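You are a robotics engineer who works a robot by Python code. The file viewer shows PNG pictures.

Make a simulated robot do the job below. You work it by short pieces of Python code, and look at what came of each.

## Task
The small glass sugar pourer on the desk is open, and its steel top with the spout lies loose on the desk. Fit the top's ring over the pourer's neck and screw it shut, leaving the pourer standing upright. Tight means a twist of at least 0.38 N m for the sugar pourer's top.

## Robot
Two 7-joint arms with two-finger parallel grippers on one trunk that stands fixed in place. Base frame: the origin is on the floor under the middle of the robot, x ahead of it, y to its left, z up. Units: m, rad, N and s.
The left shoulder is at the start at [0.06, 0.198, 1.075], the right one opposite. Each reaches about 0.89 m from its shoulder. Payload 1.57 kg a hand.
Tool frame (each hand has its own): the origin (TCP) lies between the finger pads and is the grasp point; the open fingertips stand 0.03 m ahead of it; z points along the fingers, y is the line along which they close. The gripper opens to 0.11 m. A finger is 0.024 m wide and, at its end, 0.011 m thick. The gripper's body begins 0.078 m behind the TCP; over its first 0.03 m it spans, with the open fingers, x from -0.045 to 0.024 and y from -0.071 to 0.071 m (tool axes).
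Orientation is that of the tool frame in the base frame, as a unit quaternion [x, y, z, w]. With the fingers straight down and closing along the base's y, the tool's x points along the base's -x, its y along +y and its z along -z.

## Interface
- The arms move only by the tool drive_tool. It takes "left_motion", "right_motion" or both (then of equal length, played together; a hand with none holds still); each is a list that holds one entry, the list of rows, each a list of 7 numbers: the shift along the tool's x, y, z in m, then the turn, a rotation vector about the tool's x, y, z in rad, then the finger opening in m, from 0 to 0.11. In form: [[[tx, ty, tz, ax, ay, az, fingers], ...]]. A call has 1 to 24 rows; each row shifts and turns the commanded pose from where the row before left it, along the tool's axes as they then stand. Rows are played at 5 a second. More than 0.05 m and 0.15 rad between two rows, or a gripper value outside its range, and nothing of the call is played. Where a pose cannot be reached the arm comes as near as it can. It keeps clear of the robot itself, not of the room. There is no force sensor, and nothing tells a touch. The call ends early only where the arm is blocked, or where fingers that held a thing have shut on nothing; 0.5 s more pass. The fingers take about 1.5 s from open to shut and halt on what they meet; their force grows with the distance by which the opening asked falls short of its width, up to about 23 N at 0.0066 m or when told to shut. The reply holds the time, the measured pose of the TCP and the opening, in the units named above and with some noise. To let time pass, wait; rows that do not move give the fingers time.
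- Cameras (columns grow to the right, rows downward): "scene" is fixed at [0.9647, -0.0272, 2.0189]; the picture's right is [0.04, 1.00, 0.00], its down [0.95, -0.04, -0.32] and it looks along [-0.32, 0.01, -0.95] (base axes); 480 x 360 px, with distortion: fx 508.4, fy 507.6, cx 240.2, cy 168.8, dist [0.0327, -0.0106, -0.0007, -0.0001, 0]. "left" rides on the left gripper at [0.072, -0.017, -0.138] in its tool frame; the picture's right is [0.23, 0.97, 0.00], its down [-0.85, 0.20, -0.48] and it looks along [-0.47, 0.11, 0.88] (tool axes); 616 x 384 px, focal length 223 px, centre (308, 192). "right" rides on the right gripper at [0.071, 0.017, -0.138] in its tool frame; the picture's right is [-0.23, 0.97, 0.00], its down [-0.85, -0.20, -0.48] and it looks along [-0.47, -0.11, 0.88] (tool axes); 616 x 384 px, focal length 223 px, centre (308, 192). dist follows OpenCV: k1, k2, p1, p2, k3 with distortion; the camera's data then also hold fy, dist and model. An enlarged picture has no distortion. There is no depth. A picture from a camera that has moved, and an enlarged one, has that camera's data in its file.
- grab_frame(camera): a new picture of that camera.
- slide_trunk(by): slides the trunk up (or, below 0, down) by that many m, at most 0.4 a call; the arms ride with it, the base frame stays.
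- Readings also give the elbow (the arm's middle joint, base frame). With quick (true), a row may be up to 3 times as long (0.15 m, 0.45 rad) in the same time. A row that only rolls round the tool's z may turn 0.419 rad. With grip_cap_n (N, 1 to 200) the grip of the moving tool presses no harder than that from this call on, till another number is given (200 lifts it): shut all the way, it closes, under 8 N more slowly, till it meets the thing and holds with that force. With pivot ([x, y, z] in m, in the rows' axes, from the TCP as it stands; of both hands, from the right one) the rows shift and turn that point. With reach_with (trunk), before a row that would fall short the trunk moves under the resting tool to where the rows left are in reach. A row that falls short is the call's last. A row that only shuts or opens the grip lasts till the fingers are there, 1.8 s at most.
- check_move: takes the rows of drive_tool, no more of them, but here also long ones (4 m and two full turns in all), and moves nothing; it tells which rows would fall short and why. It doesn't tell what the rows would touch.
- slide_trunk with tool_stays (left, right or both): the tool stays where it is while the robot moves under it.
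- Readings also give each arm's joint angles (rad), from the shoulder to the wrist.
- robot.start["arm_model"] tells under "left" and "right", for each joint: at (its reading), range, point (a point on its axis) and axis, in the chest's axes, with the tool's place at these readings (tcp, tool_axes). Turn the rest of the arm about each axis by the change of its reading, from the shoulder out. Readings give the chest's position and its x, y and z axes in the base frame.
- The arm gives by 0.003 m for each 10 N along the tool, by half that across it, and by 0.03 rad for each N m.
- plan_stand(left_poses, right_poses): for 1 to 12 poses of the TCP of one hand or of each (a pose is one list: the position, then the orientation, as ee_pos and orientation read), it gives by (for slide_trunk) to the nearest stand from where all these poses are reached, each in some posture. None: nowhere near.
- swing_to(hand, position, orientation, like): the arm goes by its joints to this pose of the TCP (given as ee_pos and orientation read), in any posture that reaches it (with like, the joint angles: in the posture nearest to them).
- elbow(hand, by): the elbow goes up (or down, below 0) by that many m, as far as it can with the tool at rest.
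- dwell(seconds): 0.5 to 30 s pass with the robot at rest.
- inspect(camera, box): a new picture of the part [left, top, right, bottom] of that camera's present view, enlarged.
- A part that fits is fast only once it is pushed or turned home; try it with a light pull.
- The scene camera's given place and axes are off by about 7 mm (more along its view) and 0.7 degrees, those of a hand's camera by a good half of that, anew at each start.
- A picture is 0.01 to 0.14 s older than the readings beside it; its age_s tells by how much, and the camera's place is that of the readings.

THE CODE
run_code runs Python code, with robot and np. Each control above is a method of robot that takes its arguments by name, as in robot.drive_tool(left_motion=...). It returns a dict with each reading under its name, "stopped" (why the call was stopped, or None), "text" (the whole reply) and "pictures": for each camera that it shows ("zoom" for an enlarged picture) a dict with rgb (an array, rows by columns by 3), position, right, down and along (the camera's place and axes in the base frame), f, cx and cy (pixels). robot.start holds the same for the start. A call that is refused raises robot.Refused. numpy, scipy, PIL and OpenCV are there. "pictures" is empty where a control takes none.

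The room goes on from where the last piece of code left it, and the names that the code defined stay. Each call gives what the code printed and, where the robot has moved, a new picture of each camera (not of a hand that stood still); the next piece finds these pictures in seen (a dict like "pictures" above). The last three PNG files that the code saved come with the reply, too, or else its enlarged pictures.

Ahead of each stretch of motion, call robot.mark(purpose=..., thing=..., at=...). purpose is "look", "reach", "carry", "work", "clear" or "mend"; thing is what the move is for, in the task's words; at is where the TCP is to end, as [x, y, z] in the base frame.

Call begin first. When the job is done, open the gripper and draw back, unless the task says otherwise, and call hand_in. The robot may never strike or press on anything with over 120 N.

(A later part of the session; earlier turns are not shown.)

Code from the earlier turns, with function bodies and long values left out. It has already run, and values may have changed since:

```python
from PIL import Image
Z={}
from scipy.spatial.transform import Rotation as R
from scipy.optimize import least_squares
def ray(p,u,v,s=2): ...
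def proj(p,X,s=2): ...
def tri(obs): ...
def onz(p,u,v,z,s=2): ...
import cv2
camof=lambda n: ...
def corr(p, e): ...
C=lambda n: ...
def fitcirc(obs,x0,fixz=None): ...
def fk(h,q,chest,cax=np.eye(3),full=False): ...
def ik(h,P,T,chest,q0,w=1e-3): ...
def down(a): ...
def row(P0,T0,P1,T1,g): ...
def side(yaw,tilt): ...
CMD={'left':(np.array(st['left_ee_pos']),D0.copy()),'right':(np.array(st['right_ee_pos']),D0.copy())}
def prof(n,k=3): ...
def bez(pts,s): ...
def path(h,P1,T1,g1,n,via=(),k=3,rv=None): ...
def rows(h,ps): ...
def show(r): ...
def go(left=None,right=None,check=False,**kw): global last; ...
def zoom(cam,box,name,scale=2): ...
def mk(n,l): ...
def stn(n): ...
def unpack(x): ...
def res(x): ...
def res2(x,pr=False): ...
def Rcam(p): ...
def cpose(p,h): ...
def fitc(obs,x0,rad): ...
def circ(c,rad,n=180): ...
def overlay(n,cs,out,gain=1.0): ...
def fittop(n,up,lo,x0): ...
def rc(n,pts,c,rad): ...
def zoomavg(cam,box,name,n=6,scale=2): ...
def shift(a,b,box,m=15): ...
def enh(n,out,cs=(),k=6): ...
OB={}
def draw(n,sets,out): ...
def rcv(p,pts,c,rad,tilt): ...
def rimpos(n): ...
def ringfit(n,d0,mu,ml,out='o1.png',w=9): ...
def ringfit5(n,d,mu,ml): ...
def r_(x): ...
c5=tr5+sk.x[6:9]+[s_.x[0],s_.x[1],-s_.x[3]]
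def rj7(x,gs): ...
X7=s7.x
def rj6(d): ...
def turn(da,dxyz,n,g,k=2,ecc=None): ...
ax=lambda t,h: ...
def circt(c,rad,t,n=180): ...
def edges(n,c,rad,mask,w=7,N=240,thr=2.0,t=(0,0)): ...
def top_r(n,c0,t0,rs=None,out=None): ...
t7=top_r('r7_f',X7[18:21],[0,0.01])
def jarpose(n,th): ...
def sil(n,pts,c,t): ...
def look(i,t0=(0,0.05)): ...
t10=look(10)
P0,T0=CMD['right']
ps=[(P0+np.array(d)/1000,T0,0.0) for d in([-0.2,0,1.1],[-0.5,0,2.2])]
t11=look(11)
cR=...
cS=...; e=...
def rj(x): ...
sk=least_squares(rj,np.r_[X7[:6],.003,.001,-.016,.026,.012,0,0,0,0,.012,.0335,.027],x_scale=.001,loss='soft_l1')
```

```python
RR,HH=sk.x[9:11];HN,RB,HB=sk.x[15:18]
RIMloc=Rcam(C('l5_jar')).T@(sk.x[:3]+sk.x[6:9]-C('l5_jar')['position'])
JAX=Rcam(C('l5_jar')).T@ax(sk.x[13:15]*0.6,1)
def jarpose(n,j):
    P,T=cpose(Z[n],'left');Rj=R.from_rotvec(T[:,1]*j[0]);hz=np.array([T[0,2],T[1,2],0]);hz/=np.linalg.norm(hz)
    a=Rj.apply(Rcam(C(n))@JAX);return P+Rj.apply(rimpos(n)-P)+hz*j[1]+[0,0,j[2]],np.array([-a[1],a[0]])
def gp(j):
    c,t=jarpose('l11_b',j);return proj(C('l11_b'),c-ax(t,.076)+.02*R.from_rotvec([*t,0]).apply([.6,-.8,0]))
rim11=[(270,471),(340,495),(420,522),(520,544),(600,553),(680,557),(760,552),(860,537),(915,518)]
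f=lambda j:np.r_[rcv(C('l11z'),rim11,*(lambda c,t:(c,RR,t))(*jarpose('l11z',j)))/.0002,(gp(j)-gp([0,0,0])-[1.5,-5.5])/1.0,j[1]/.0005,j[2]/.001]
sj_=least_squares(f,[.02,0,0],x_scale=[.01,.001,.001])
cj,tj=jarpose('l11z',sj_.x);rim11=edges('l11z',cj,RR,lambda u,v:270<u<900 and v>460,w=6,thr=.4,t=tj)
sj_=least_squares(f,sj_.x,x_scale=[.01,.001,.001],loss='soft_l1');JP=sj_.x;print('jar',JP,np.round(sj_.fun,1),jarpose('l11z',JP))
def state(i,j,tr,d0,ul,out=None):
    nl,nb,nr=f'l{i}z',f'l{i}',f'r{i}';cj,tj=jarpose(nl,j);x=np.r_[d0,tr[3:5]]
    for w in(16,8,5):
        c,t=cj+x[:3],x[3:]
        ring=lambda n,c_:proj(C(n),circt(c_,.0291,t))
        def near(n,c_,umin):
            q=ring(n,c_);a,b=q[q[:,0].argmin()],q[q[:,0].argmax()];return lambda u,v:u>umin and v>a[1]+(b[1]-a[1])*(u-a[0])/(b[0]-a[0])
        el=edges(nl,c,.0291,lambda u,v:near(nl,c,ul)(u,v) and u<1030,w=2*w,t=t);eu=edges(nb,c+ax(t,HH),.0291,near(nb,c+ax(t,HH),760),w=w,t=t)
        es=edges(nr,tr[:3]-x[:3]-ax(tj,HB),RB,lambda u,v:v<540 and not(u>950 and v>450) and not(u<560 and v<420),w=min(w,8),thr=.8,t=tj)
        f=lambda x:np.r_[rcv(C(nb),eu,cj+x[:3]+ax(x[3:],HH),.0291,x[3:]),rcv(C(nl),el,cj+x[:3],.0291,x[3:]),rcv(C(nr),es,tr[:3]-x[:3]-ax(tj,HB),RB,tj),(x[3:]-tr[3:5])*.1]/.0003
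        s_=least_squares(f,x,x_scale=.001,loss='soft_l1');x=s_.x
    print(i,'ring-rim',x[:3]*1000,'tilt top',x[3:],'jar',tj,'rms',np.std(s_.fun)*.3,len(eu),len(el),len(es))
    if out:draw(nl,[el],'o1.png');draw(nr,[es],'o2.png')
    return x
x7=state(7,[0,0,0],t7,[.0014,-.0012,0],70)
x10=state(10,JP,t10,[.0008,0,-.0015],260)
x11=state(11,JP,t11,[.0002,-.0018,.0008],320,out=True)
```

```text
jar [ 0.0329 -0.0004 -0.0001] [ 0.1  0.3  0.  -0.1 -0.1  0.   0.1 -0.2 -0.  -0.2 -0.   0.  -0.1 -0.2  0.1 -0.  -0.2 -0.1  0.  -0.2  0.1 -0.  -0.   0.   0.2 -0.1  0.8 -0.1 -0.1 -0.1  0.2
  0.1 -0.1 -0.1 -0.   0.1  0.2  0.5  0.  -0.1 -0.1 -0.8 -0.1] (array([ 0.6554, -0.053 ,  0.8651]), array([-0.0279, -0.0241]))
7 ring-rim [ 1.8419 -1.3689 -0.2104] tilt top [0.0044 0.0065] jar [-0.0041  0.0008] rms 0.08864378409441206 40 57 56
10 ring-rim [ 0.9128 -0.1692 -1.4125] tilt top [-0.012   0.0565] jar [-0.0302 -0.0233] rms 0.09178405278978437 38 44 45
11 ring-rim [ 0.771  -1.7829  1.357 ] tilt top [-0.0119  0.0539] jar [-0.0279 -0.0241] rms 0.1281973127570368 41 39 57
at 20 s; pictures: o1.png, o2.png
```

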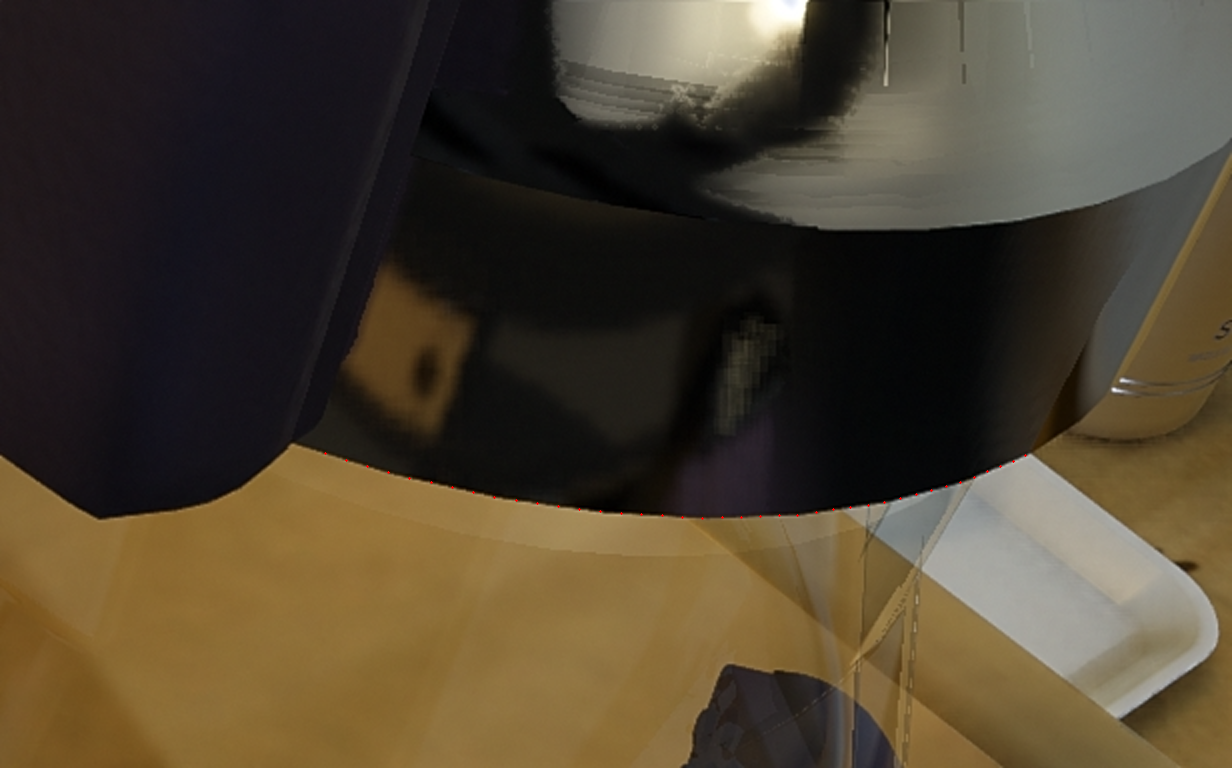

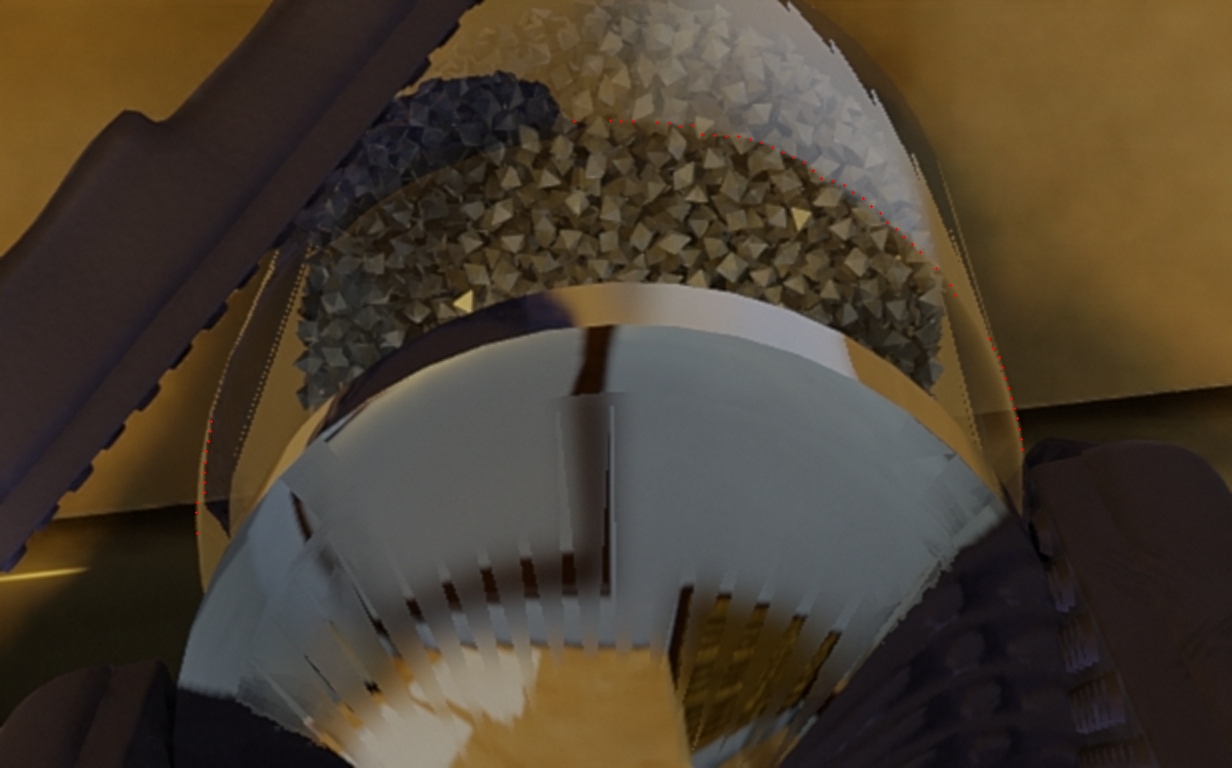

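```python
def about(h,rv,piv,dxyz,n,g=0.0,k=2):
    P0,T0=CMD[h];A=P0+T0@piv;out=[]
    for s_ in prof(n,k):
        T=R.from_rotvec(np.array(rv)*s_).as_matrix()@T0;out.append((A+np.array(dxyz)*s_-T@piv,T,g))
    return out
P,T=cpose(Z['l11z'],'left');cj,tj=jarpose('l11z',JP);pivL=T.T@(cj-P)
pivR=np.array([-.0014,0.0001,.0344])
pl=about('left',[0.0270,0.0225,0],pivL,[0,0,0],4)
pr=about('right',[0.009,-0.054,0],pivR,[-x11[0],-x11[1],0.0003],4)
robot.mark(purpose='mend',thing="top's ring over the pourer's neck",at=[float(v) for v in pr[-1][0]])
r=go(pl,pr)
t12=look(12,(0,0));x12=state(12,JP,t12,[0,0,.0016],320)
```

```text
t 22.4 stopped None chest [0.0027, -0.0006, 1.0758]
left [ 0.654  -0.0532  0.8141] err mm [-1.2506 -0.6358 -0.7311] rot err(base) [-0.002  -0.0001 -0.0003] grip 0.0667 [0.089, 1.091, 0.148, 1.681, 2.145, 0.592, 0.016]
right [ 0.6541 -0.0526  0.9025] err mm [0.8873 0.3485 0.4747] rot err(base) [-0.0002  0.0024  0.0017] grip 0.0564 [-0.127, 1.037, 0.29, 1.002, -0.632, 1.241, -2.73]
l12 [0.602  0.0364 0.932 ] [ 0.3285 -0.5608 -0.76  ] 548.3
r12 [ 0.7193 -0.0618  1.0456] [-0.4279  0.0641 -0.9016] 1316.0
l12_b [0.602  0.0364 0.932 ] [ 0.3285 -0.5608 -0.76  ] 762.4
r12_f [ 0.7193 -0.0618  1.0456] [-0.4279  0.0641 -0.9016] 855.4
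l12z [0.602  0.0364 0.932 ] [ 0.3285 -0.5608 -0.76  ] 1316.0
jar in hand (1, -5, 0.79) bg (3, -15, 0.57) (-5, -15, 0.78)
r12_f top [ 0.6545 -0.0517  0.8695 -0.0041 -0.0002  0.0104] in tool [-1.4252  0.1544 34.4353] axis in tool [ 0.0545 -0.0063 -0.9985]
12 ring-rim [0.2729 0.3087 0.7286] tilt top [-0.0056  0.0001] jar [-0.0022 -0.006 ] rms 0.08628065167135625 42 42 55
at 22 s; pictures: scene, right, l12_b.png, r12_f.png, l12z.png
```

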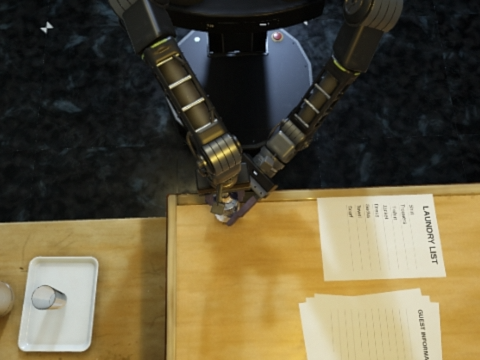

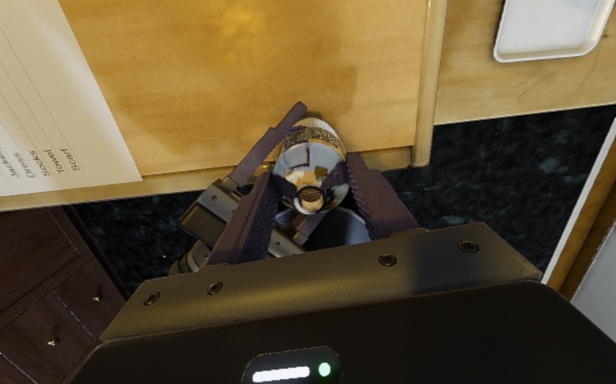

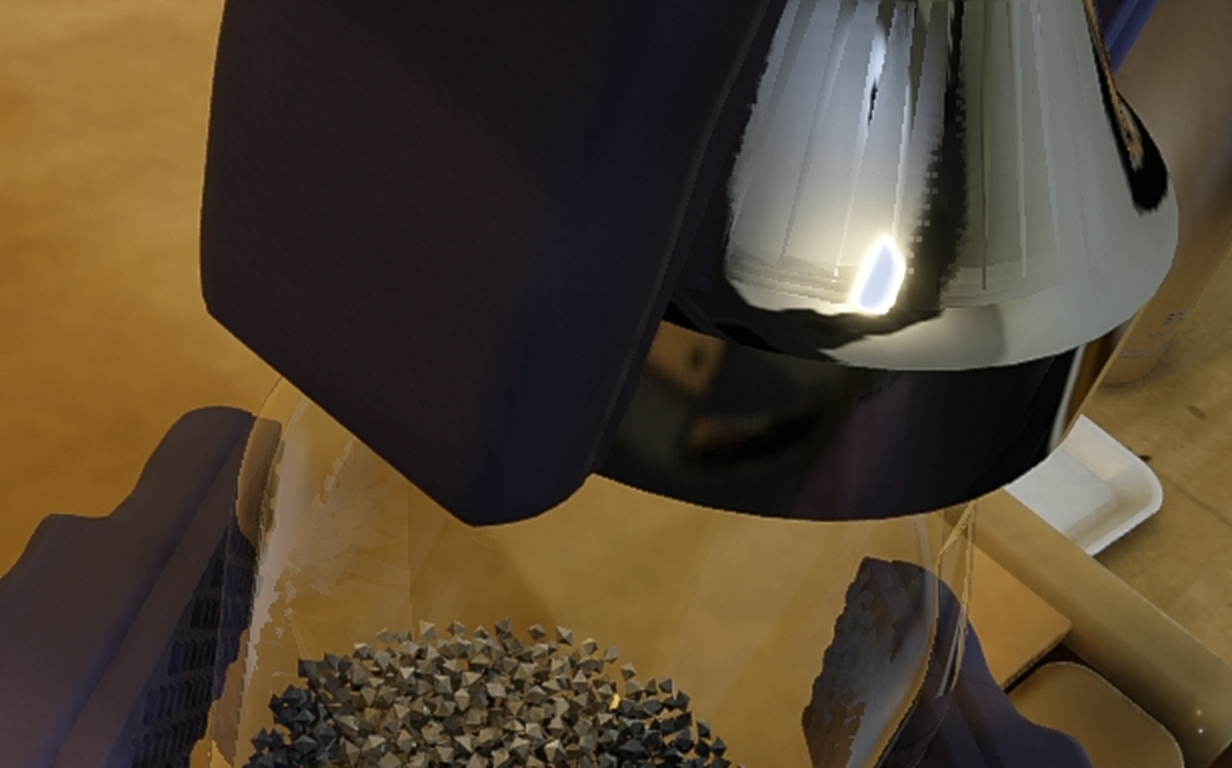

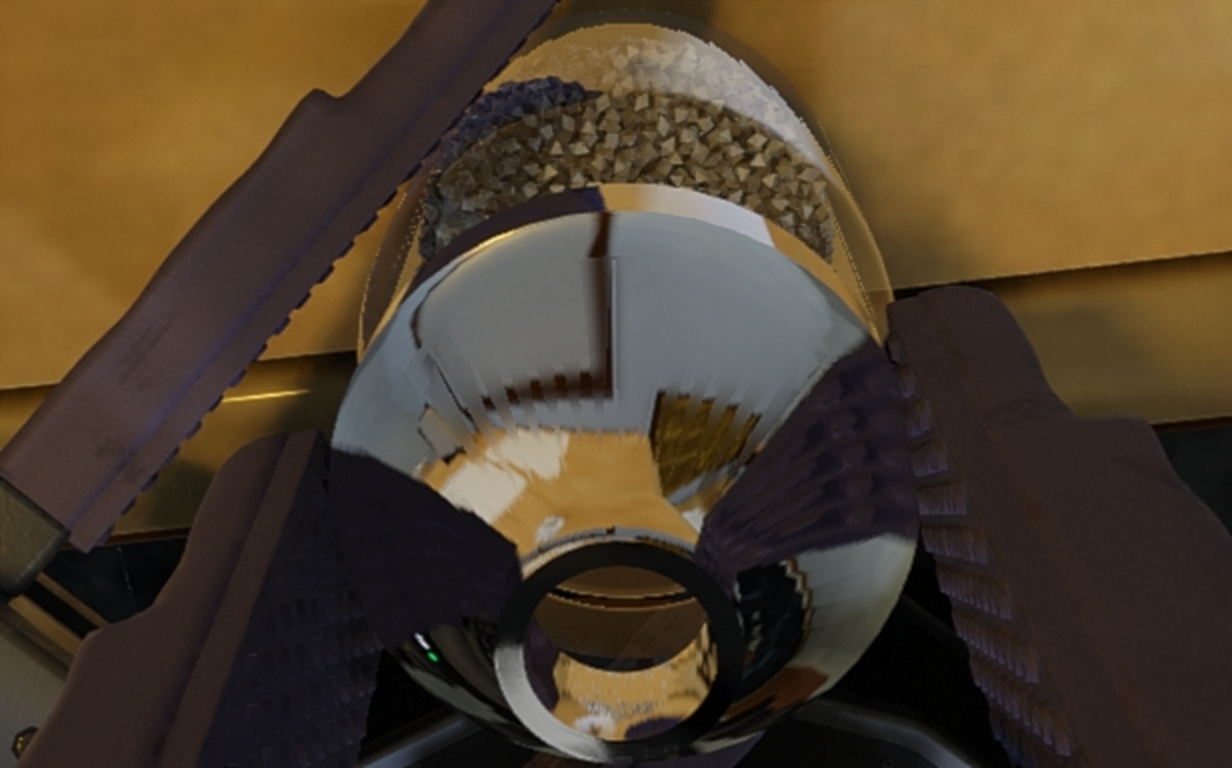

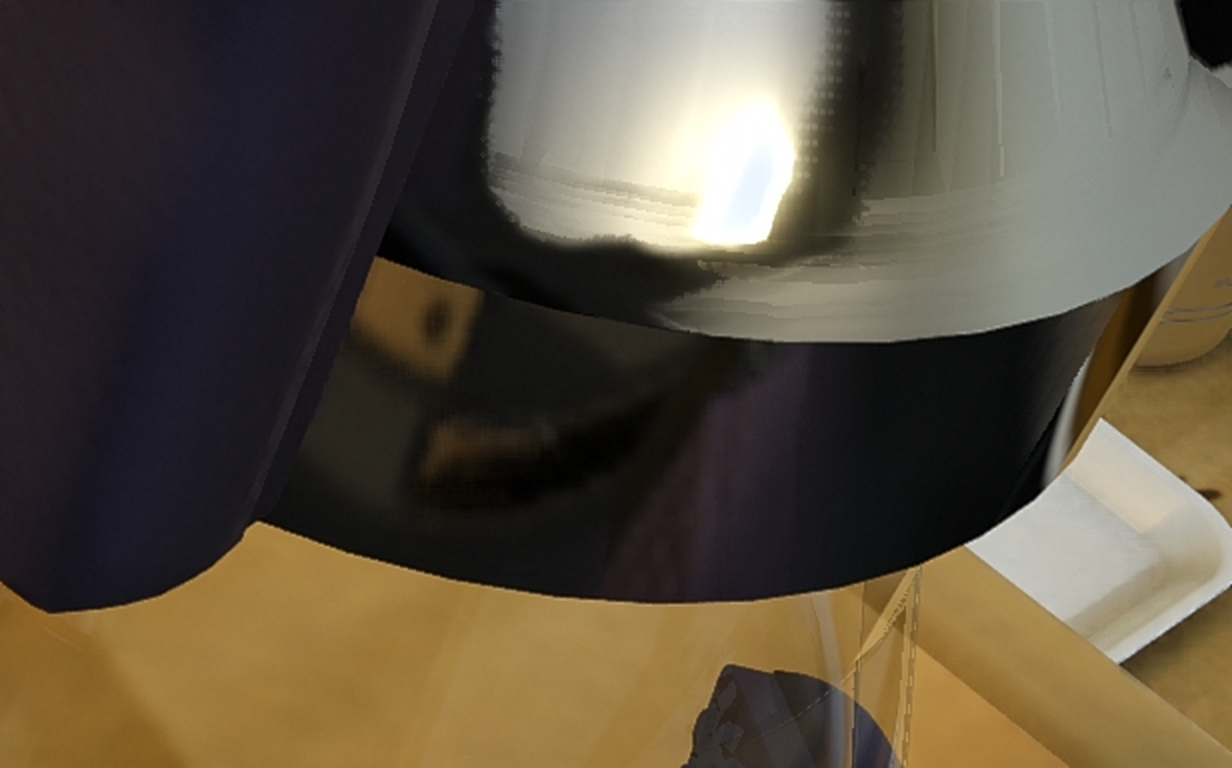

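```python
P0,T0=CMD['right'];Z0=P0[2]-x12[2]
ps=[(P0+np.array(d)/1000,T0,0.0) for d in([-0.35,-0.3,0],[-0.35,-0.3,-1.2],[-0.35,-0.3,-2.8],[-0.35,-0.3,-4.7])]
robot.mark(purpose='work',thing="top's ring over the pourer's neck",at=[float(v) for v in ps[-1][0]])
r=go(right=ps)
t13=look(13,(0,0))
for d in(0,-.002,-.004):x13=state(13,JP,t13,[0,0,d],320)
print(shift('l12','l13',(1030,190,1140,260)),shift('l12','l13',(830,650,910,730)))
```

```text
t 23.6 stopped None chest [0.0026, -0.0007, 1.0758]
left [ 0.654  -0.0521  0.8127] err mm [-1.2506  0.4642 -2.1311] rot err(base) [-0.0043  0.0028 -0.0028] grip 0.0667 [0.093, 1.096, 0.148, 1.677, 2.14, 0.595, 0.019]
right [ 0.6532 -0.0533  0.9002] err mm [ 0.3373 -0.0515  2.8747] rot err(base) [ 0.0019  0.0005 -0.0002] grip 0.0564 [-0.122, 1.035, 0.29, 1.011, -0.632, 1.23, -2.73]
l13 [0.6015 0.0356 0.9299] [ 0.3256 -0.5612 -0.7609] 548.3
r13 [ 0.719  -0.0626  1.0429] [-0.4271  0.0677 -0.9018] 1316.0
l13_b [0.6015 0.0356 0.9299] [ 0.3256 -0.5612 -0.7609] 762.4
r13_f [ 0.719  -0.0626  1.0429] [-0.4271  0.0677 -0.9018] 855.4
l13z [0.6015 0.0356 0.9299] [ 0.3256 -0.5612 -0.7609] 1316.0
jar in hand (1, -6, 0.77) bg (2, -15, 0.56) (-9, -15, 0.7)
r13_f top [ 0.6544 -0.0518  0.8668 -0.0008 -0.0061  0.0103] in tool [-1.4258  0.1766 34.449 ] axis in tool [ 0.0497 -0.0077 -0.9987]
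13 ring-rim [ 0.6951 -0.4629  0.1705] tilt top [-0.0014 -0.0051] jar [-0.0035 -0.0011] rms 0.08711643645498236 42 42 32
13 ring-rim [ 0.3466 -0.1653 -2.844 ] tilt top [-0.0012 -0.0054] jar [-0.0035 -0.0011] rms 0.15898125331457272 14 5 32
13 ring-rim [ 0.5007 -0.2248 -3.5225] tilt top [-0.0011 -0.006 ] jar [-0.0035 -0.0011] rms 0.18458635546764735 17 8 36
(-1, 0, 0.99) (1, -4, 0.99)
at 24 s; pictures: scene, l13_b.png, r13_f.png, l13z.png
```

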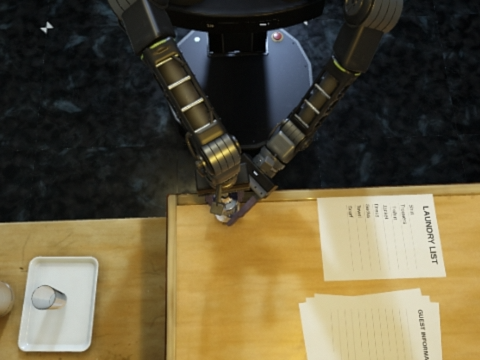

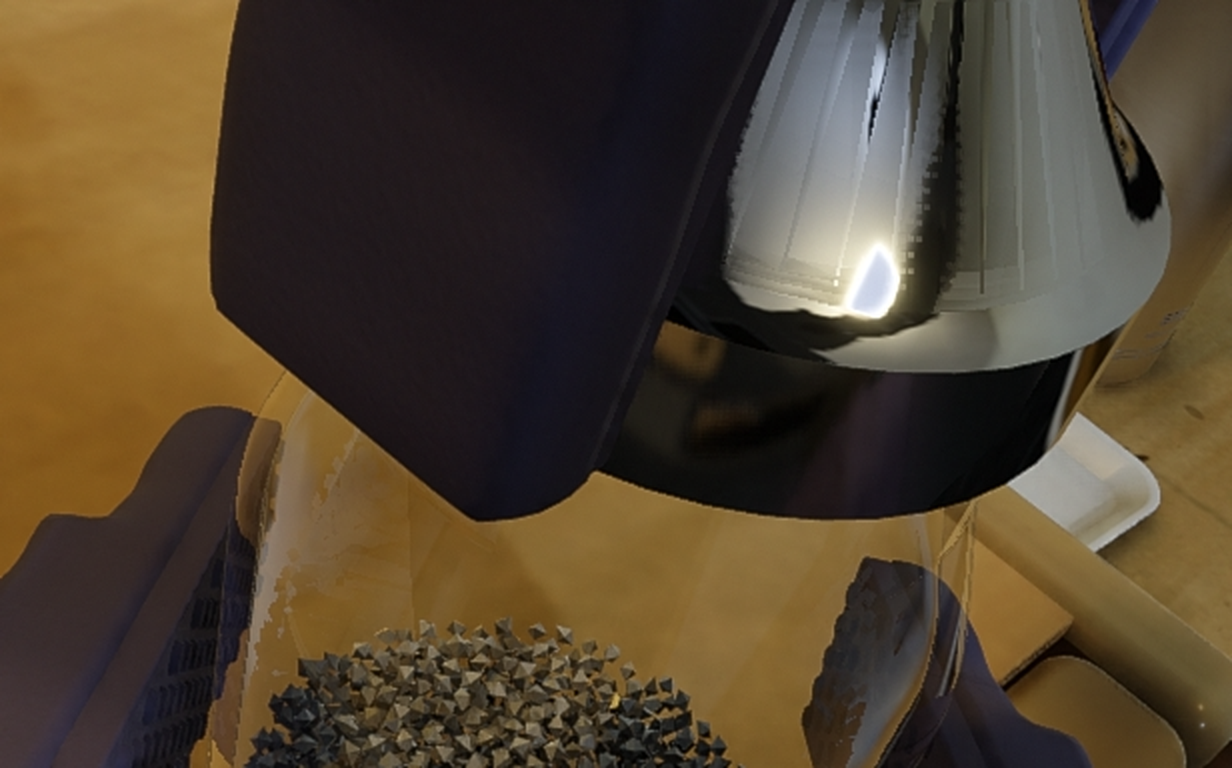

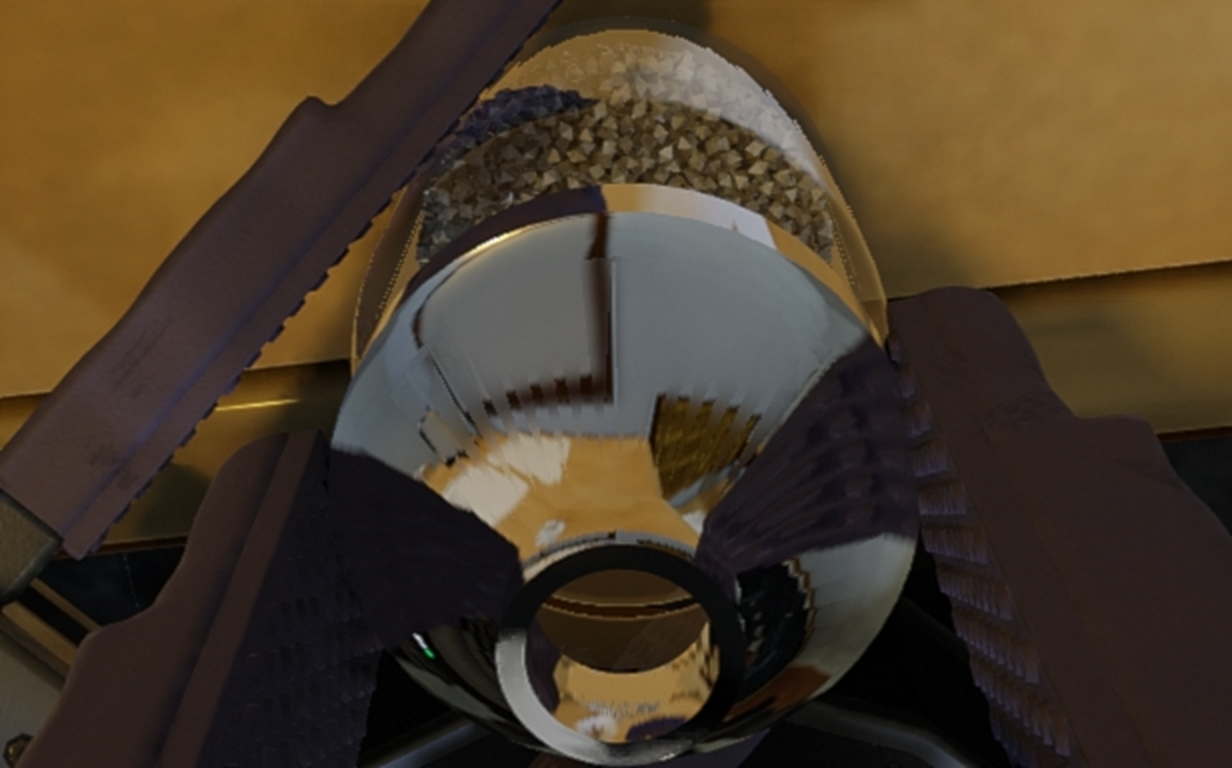

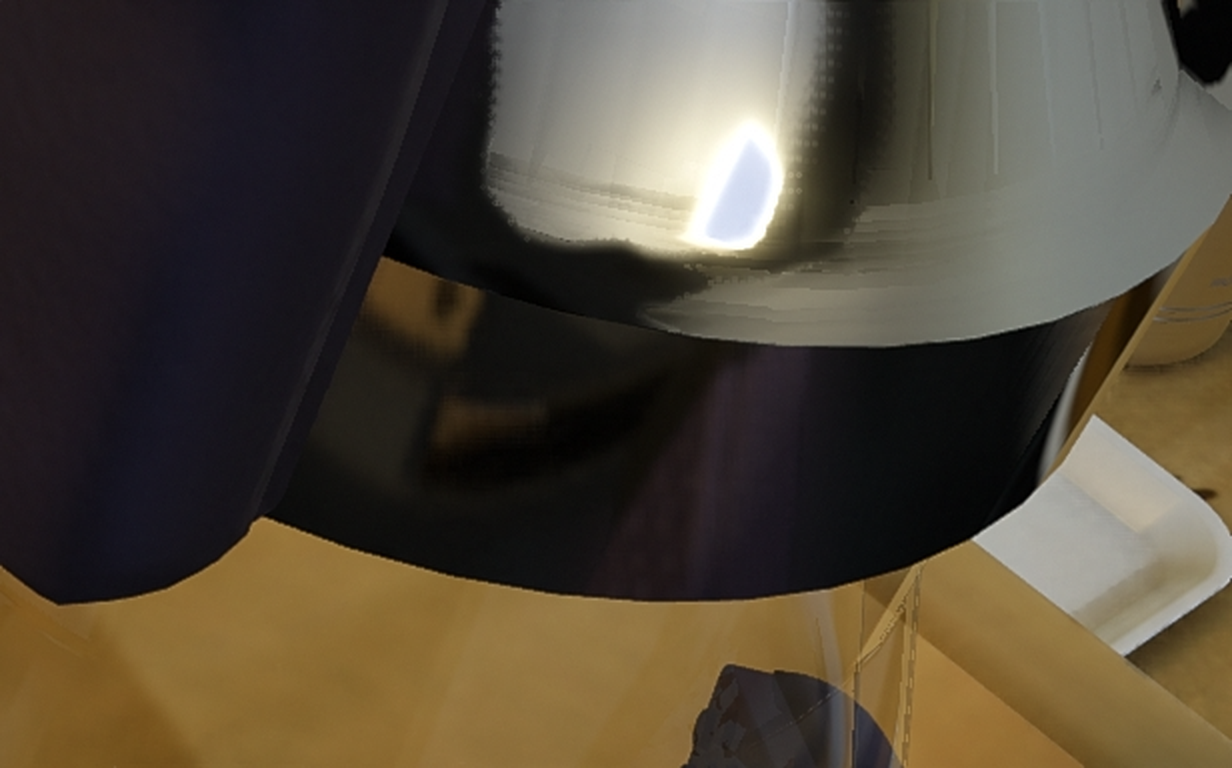

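```python
zoomavg('right',[285,183,337,215],'r13s',n=8)
def crop(n,box,s):
    im=Image.fromarray(Z[n]['rgb']).crop([b//2 for b in box]);return np.array(im.resize((im.width*s,im.height*s),Image.BICUBIC))
ims=[crop(n,[490,540,770,768],3) for n in('r5_f','r7_f','r10_f','r11_f','r12_f','r13_f')]
Image.fromarray((255*(np.vstack([np.hstack(ims[:3]),np.hstack(ims[3:])])/255.)**.6).astype(np.uint8)).save('o1.png')
zoomavg('scene',[185,180,265,240],'s13');
```

```text
at 24 s; pictures: r13s.png, o1.png, s13.png
```

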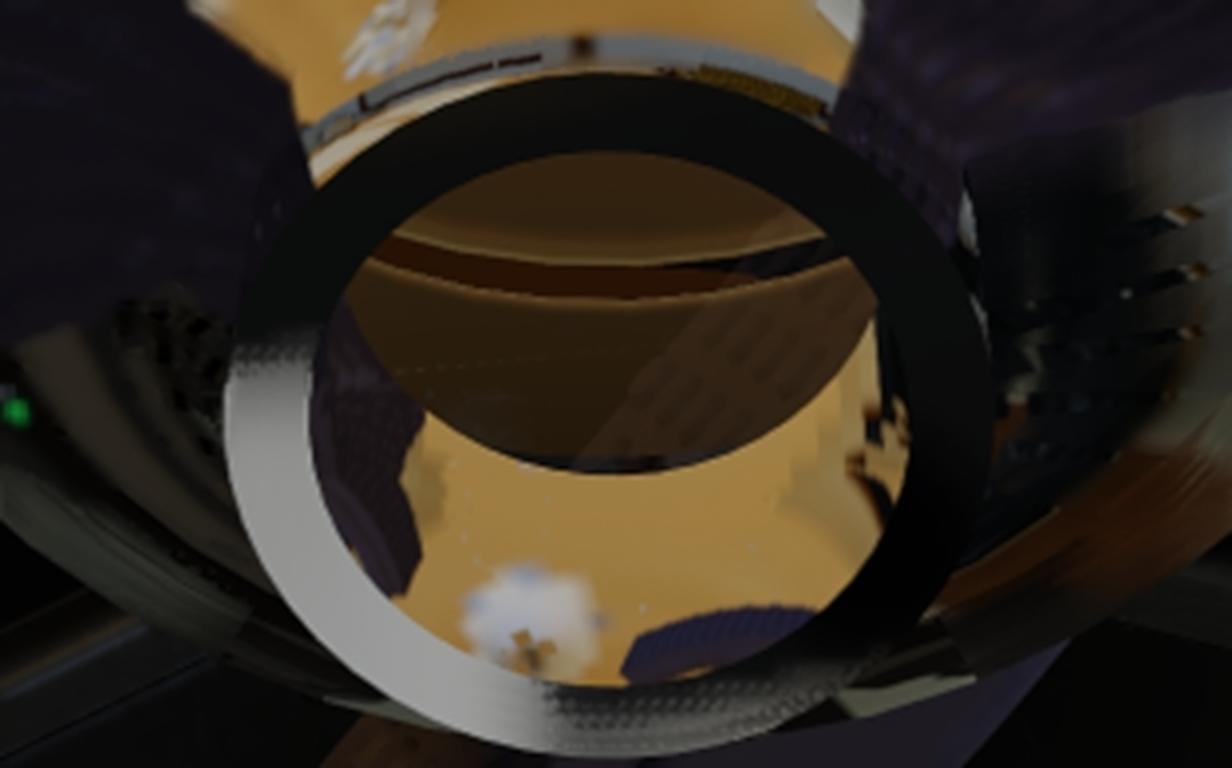

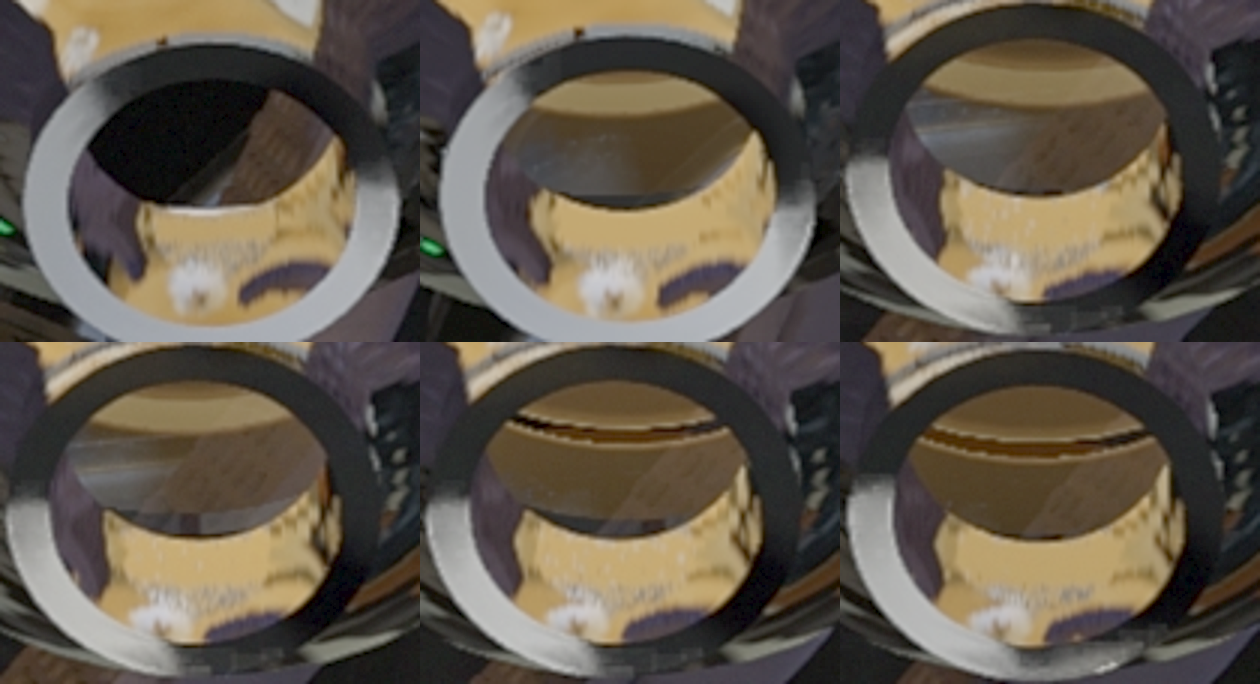

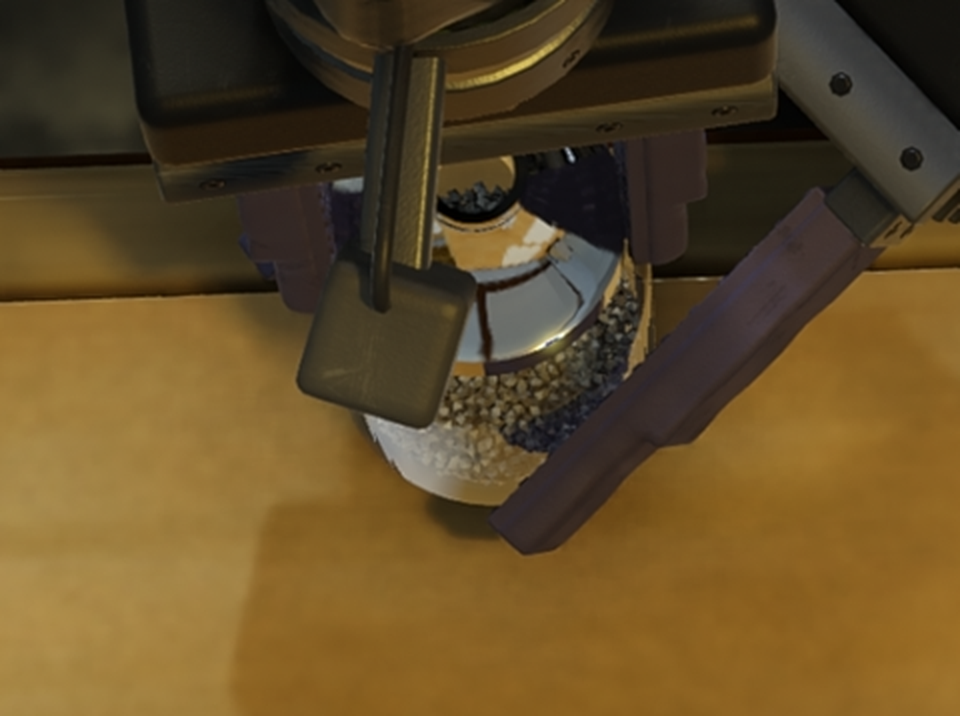

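```python
P0,T0=CMD['right']
ps=[(P0+np.array(d)/1000,T0,0.0) for d in([0,0.1,1.6],[-0.05,0.35,2.2],[-0.1,0.6,2.2],[-0.15,0.85,2.0],[-0.2,1.1,1.8])]
robot.mark(purpose='work',thing="top's ring over the pourer's neck",at=[float(v) for v in ps[-1][0]])
r=go(right=ps)
t14=look(14,(0,0))
for d in(0,-.001,-.002):x14=state(14,JP,t14,[0,0,d],320)
print(shift('l12','l14',(1030,190,1140,260)),shift('l12','l14',(830,650,910,730)))
```

```text
t 24.7 stopped None chest [0.0027, -0.0006, 1.0758]
left [ 0.6533 -0.0513  0.8148] err mm [-1.9506  1.2642 -0.0311] rot err(base) [-0.0012 -0.0023  0.0012] grip 0.0667 [0.091, 1.091, 0.15, 1.681, 2.143, 0.593, 0.016]
right [ 0.6526 -0.0516  0.8996] err mm [-0.0627  0.5485  0.4747] rot err(base) [-0.0022  0.0023 -0.0003] grip 0.0564 [-0.127, 1.038, 0.288, 1.007, -0.632, 1.236, -2.728]
l14 [0.6017 0.0365 0.9322] [ 0.3295 -0.5613 -0.7592] 548.3
r14 [ 0.7176 -0.0621  1.0427] [-0.4306  0.063  -0.9004] 1316.0
l14_b [0.6017 0.0365 0.9322] [ 0.3295 -0.5613 -0.7592] 762.4
r14_f [ 0.7176 -0.0621  1.0427] [-0.4306  0.063  -0.9004] 855.4
l14z [0.6017 0.0365 0.9322] [ 0.3295 -0.5613 -0.7592] 1316.0
jar in hand (1, -5, 0.77) bg (5, -15, 0.66) (0, -15, 0.9)
r14_f top [ 0.6523 -0.0522  0.8668 -0.0043 -0.005   0.0103] in tool [-1.3698  0.1668 34.3873] axis in tool [ 0.0467 -0.0062 -0.9989]
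14 ring-rim [-0.3129  0.297  -2.5511] tilt top [-0.005  -0.0055] jar [-0.0034 -0.0064] rms 0.08698868612778252 40 44 52
14 ring-rim [-0.3146  0.3061 -2.544 ] tilt top [-0.005  -0.0055] jar [-0.0034 -0.0064] rms 0.08160894450703933 40 44 51
14 ring-rim [-0.3097  0.2954 -2.5578] tilt top [-0.0049 -0.0055] jar [-0.0034 -0.0064] rms 0.08988811252001441 39 44 52
(-2, 4, 0.99) (-1, 5, 0.99)
at 25 s; pictures: scene, l14_b.png, r14_f.png, l14z.png
```

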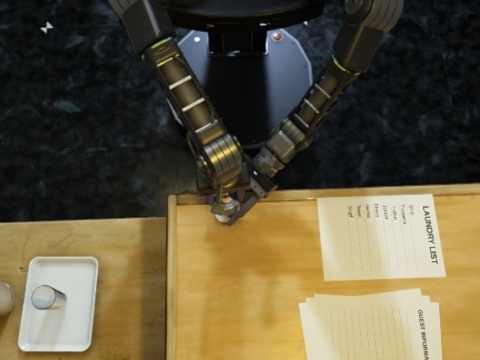

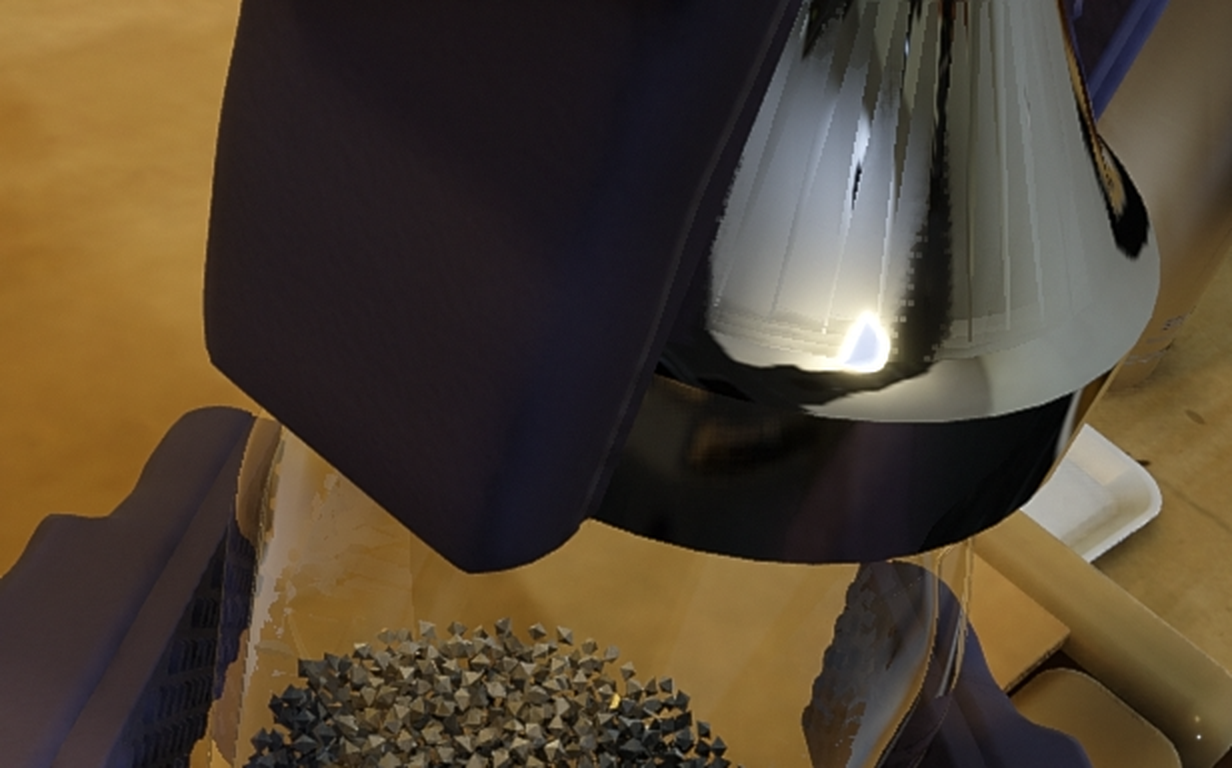

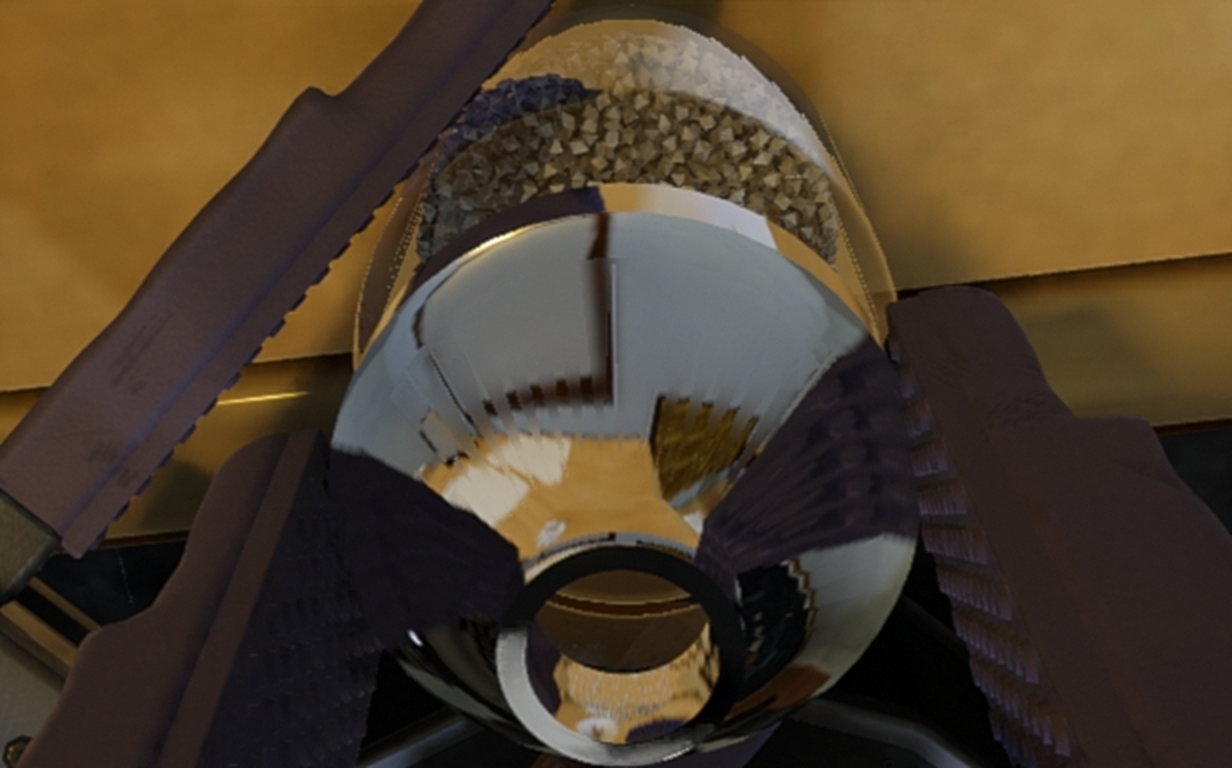

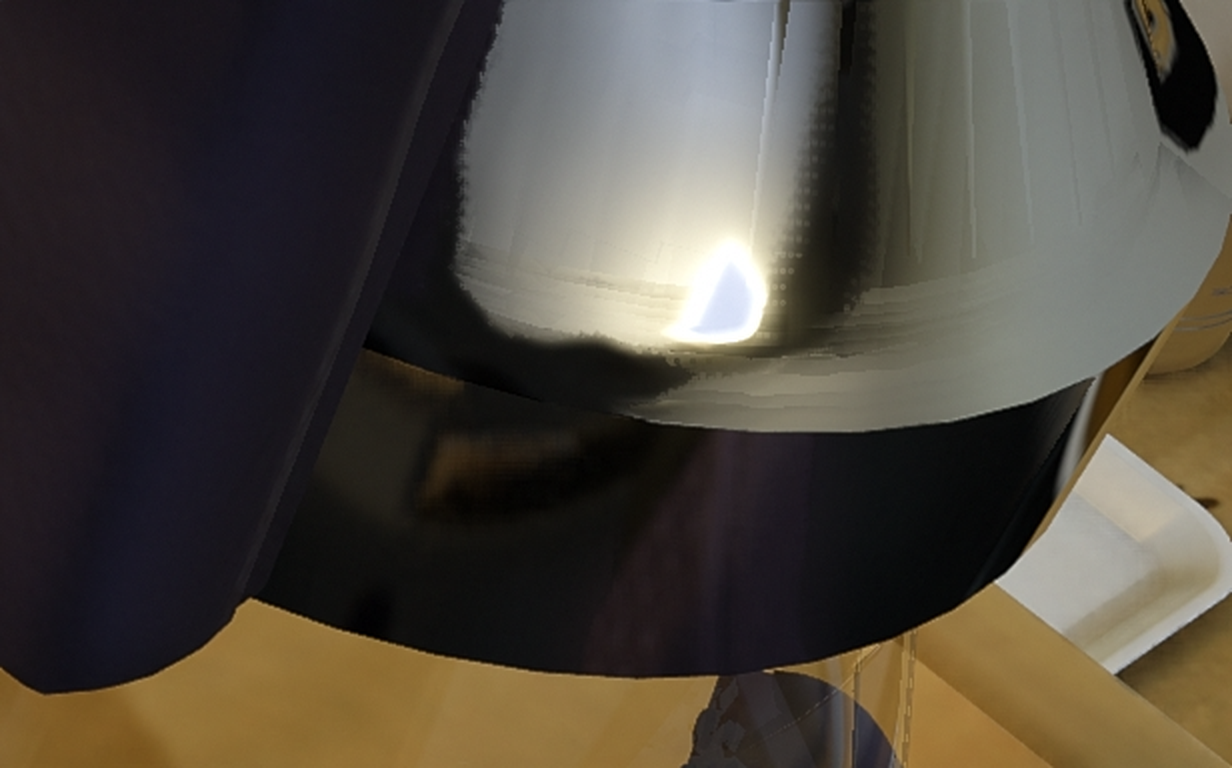

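```python
P0,T0=CMD['right']
ps=[(P0+np.array(d)/1000,T0,0.0) for d in([0,-0.3,-1.3],[0,-0.5,-3.2],[-0.1,-0.5,-4.8])]
robot.mark(purpose='work',thing="top's ring over the pourer's neck",at=[float(v) for v in ps[-1][0]])
r=go(right=ps)
def look(i,t0=(0,0)):
    import io,contextlib
    with contextlib.redirect_stdout(io.StringIO()):
        zoom('left',[290,125,394,190],f'l{i}z');zoom('right',[258,115,362,180],f'r{i}');zoom('left',[205,45,455,201],f'l{i}');zoom('left',[225,90,405,202],f'l{i}_b');zoom('right',[230,115,390,215],f'r{i}_f')
    print('jar in hand',shift('l12_b',f'l{i}_b',(330,690,660,750)),'bg',shift('l12',f'l{i}',(1050,190,1140,260)),shift('l12',f'l{i}',(830,650,910,730)),'cmd depth',1000*(Z0-CMD['right'][0][2]))
    P,T=cpose(Z[f'r{i}_f'],'right');return top_r(f'r{i}_f',P+T@pivR,list(t0))
t15=look(15)
for d in(-.003,-.005,-.007):
    try:x15=state(15,JP,t15,[0,0,d],320)
    except Exception as ex:print(ex)
```

```text
t 25.6 stopped None chest [0.0027, -0.0007, 1.0758]
left [ 0.654  -0.0518  0.8139] err mm [-1.2506  0.7642 -0.9311] rot err(base) [-0.002  -0.0001 -0.0003] grip 0.0667 [0.089, 1.091, 0.148, 1.681, 2.143, 0.592, 0.016]
right [ 0.6528 -0.0521  0.8951] err mm [0.2373 0.5485 0.7747] rot err(base) [-0.0002  0.0024 -0.0003] grip 0.0564 [-0.124, 1.044, 0.286, 1.011, -0.634, 1.225, -2.728]
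jar in hand (0, -1, 0.9) bg (-1, 0, 0.99) (-1, 0, 0.99) cmd depth 6.971360277707395
r15_f top [ 0.653  -0.0529  0.8615 -0.0027 -0.0053  0.0103] in tool [-1.3787  0.1457 34.3131] axis in tool [ 0.048  -0.0055 -0.9988]
15 ring-rim [ 0.3624  0.1863 -6.4201] tilt top [-0.0032 -0.007 ] jar [-0.0025 -0.0042] rms 0.09997210995758168 37 52 45
15 ring-rim [ 0.3816  0.1417 -6.4532] tilt top [-0.0034 -0.0072] jar [-0.0025 -0.0042] rms 0.10435571845736753 37 53 47
15 ring-rim [ 0.3901  0.1209 -6.4703] tilt top [-0.0033 -0.0074] jar [-0.0025 -0.0042] rms 0.1057602325441003 37 53 48
at 26 s; pictures: scene, right, l15.png, l15_b.png, r15_f.png
```

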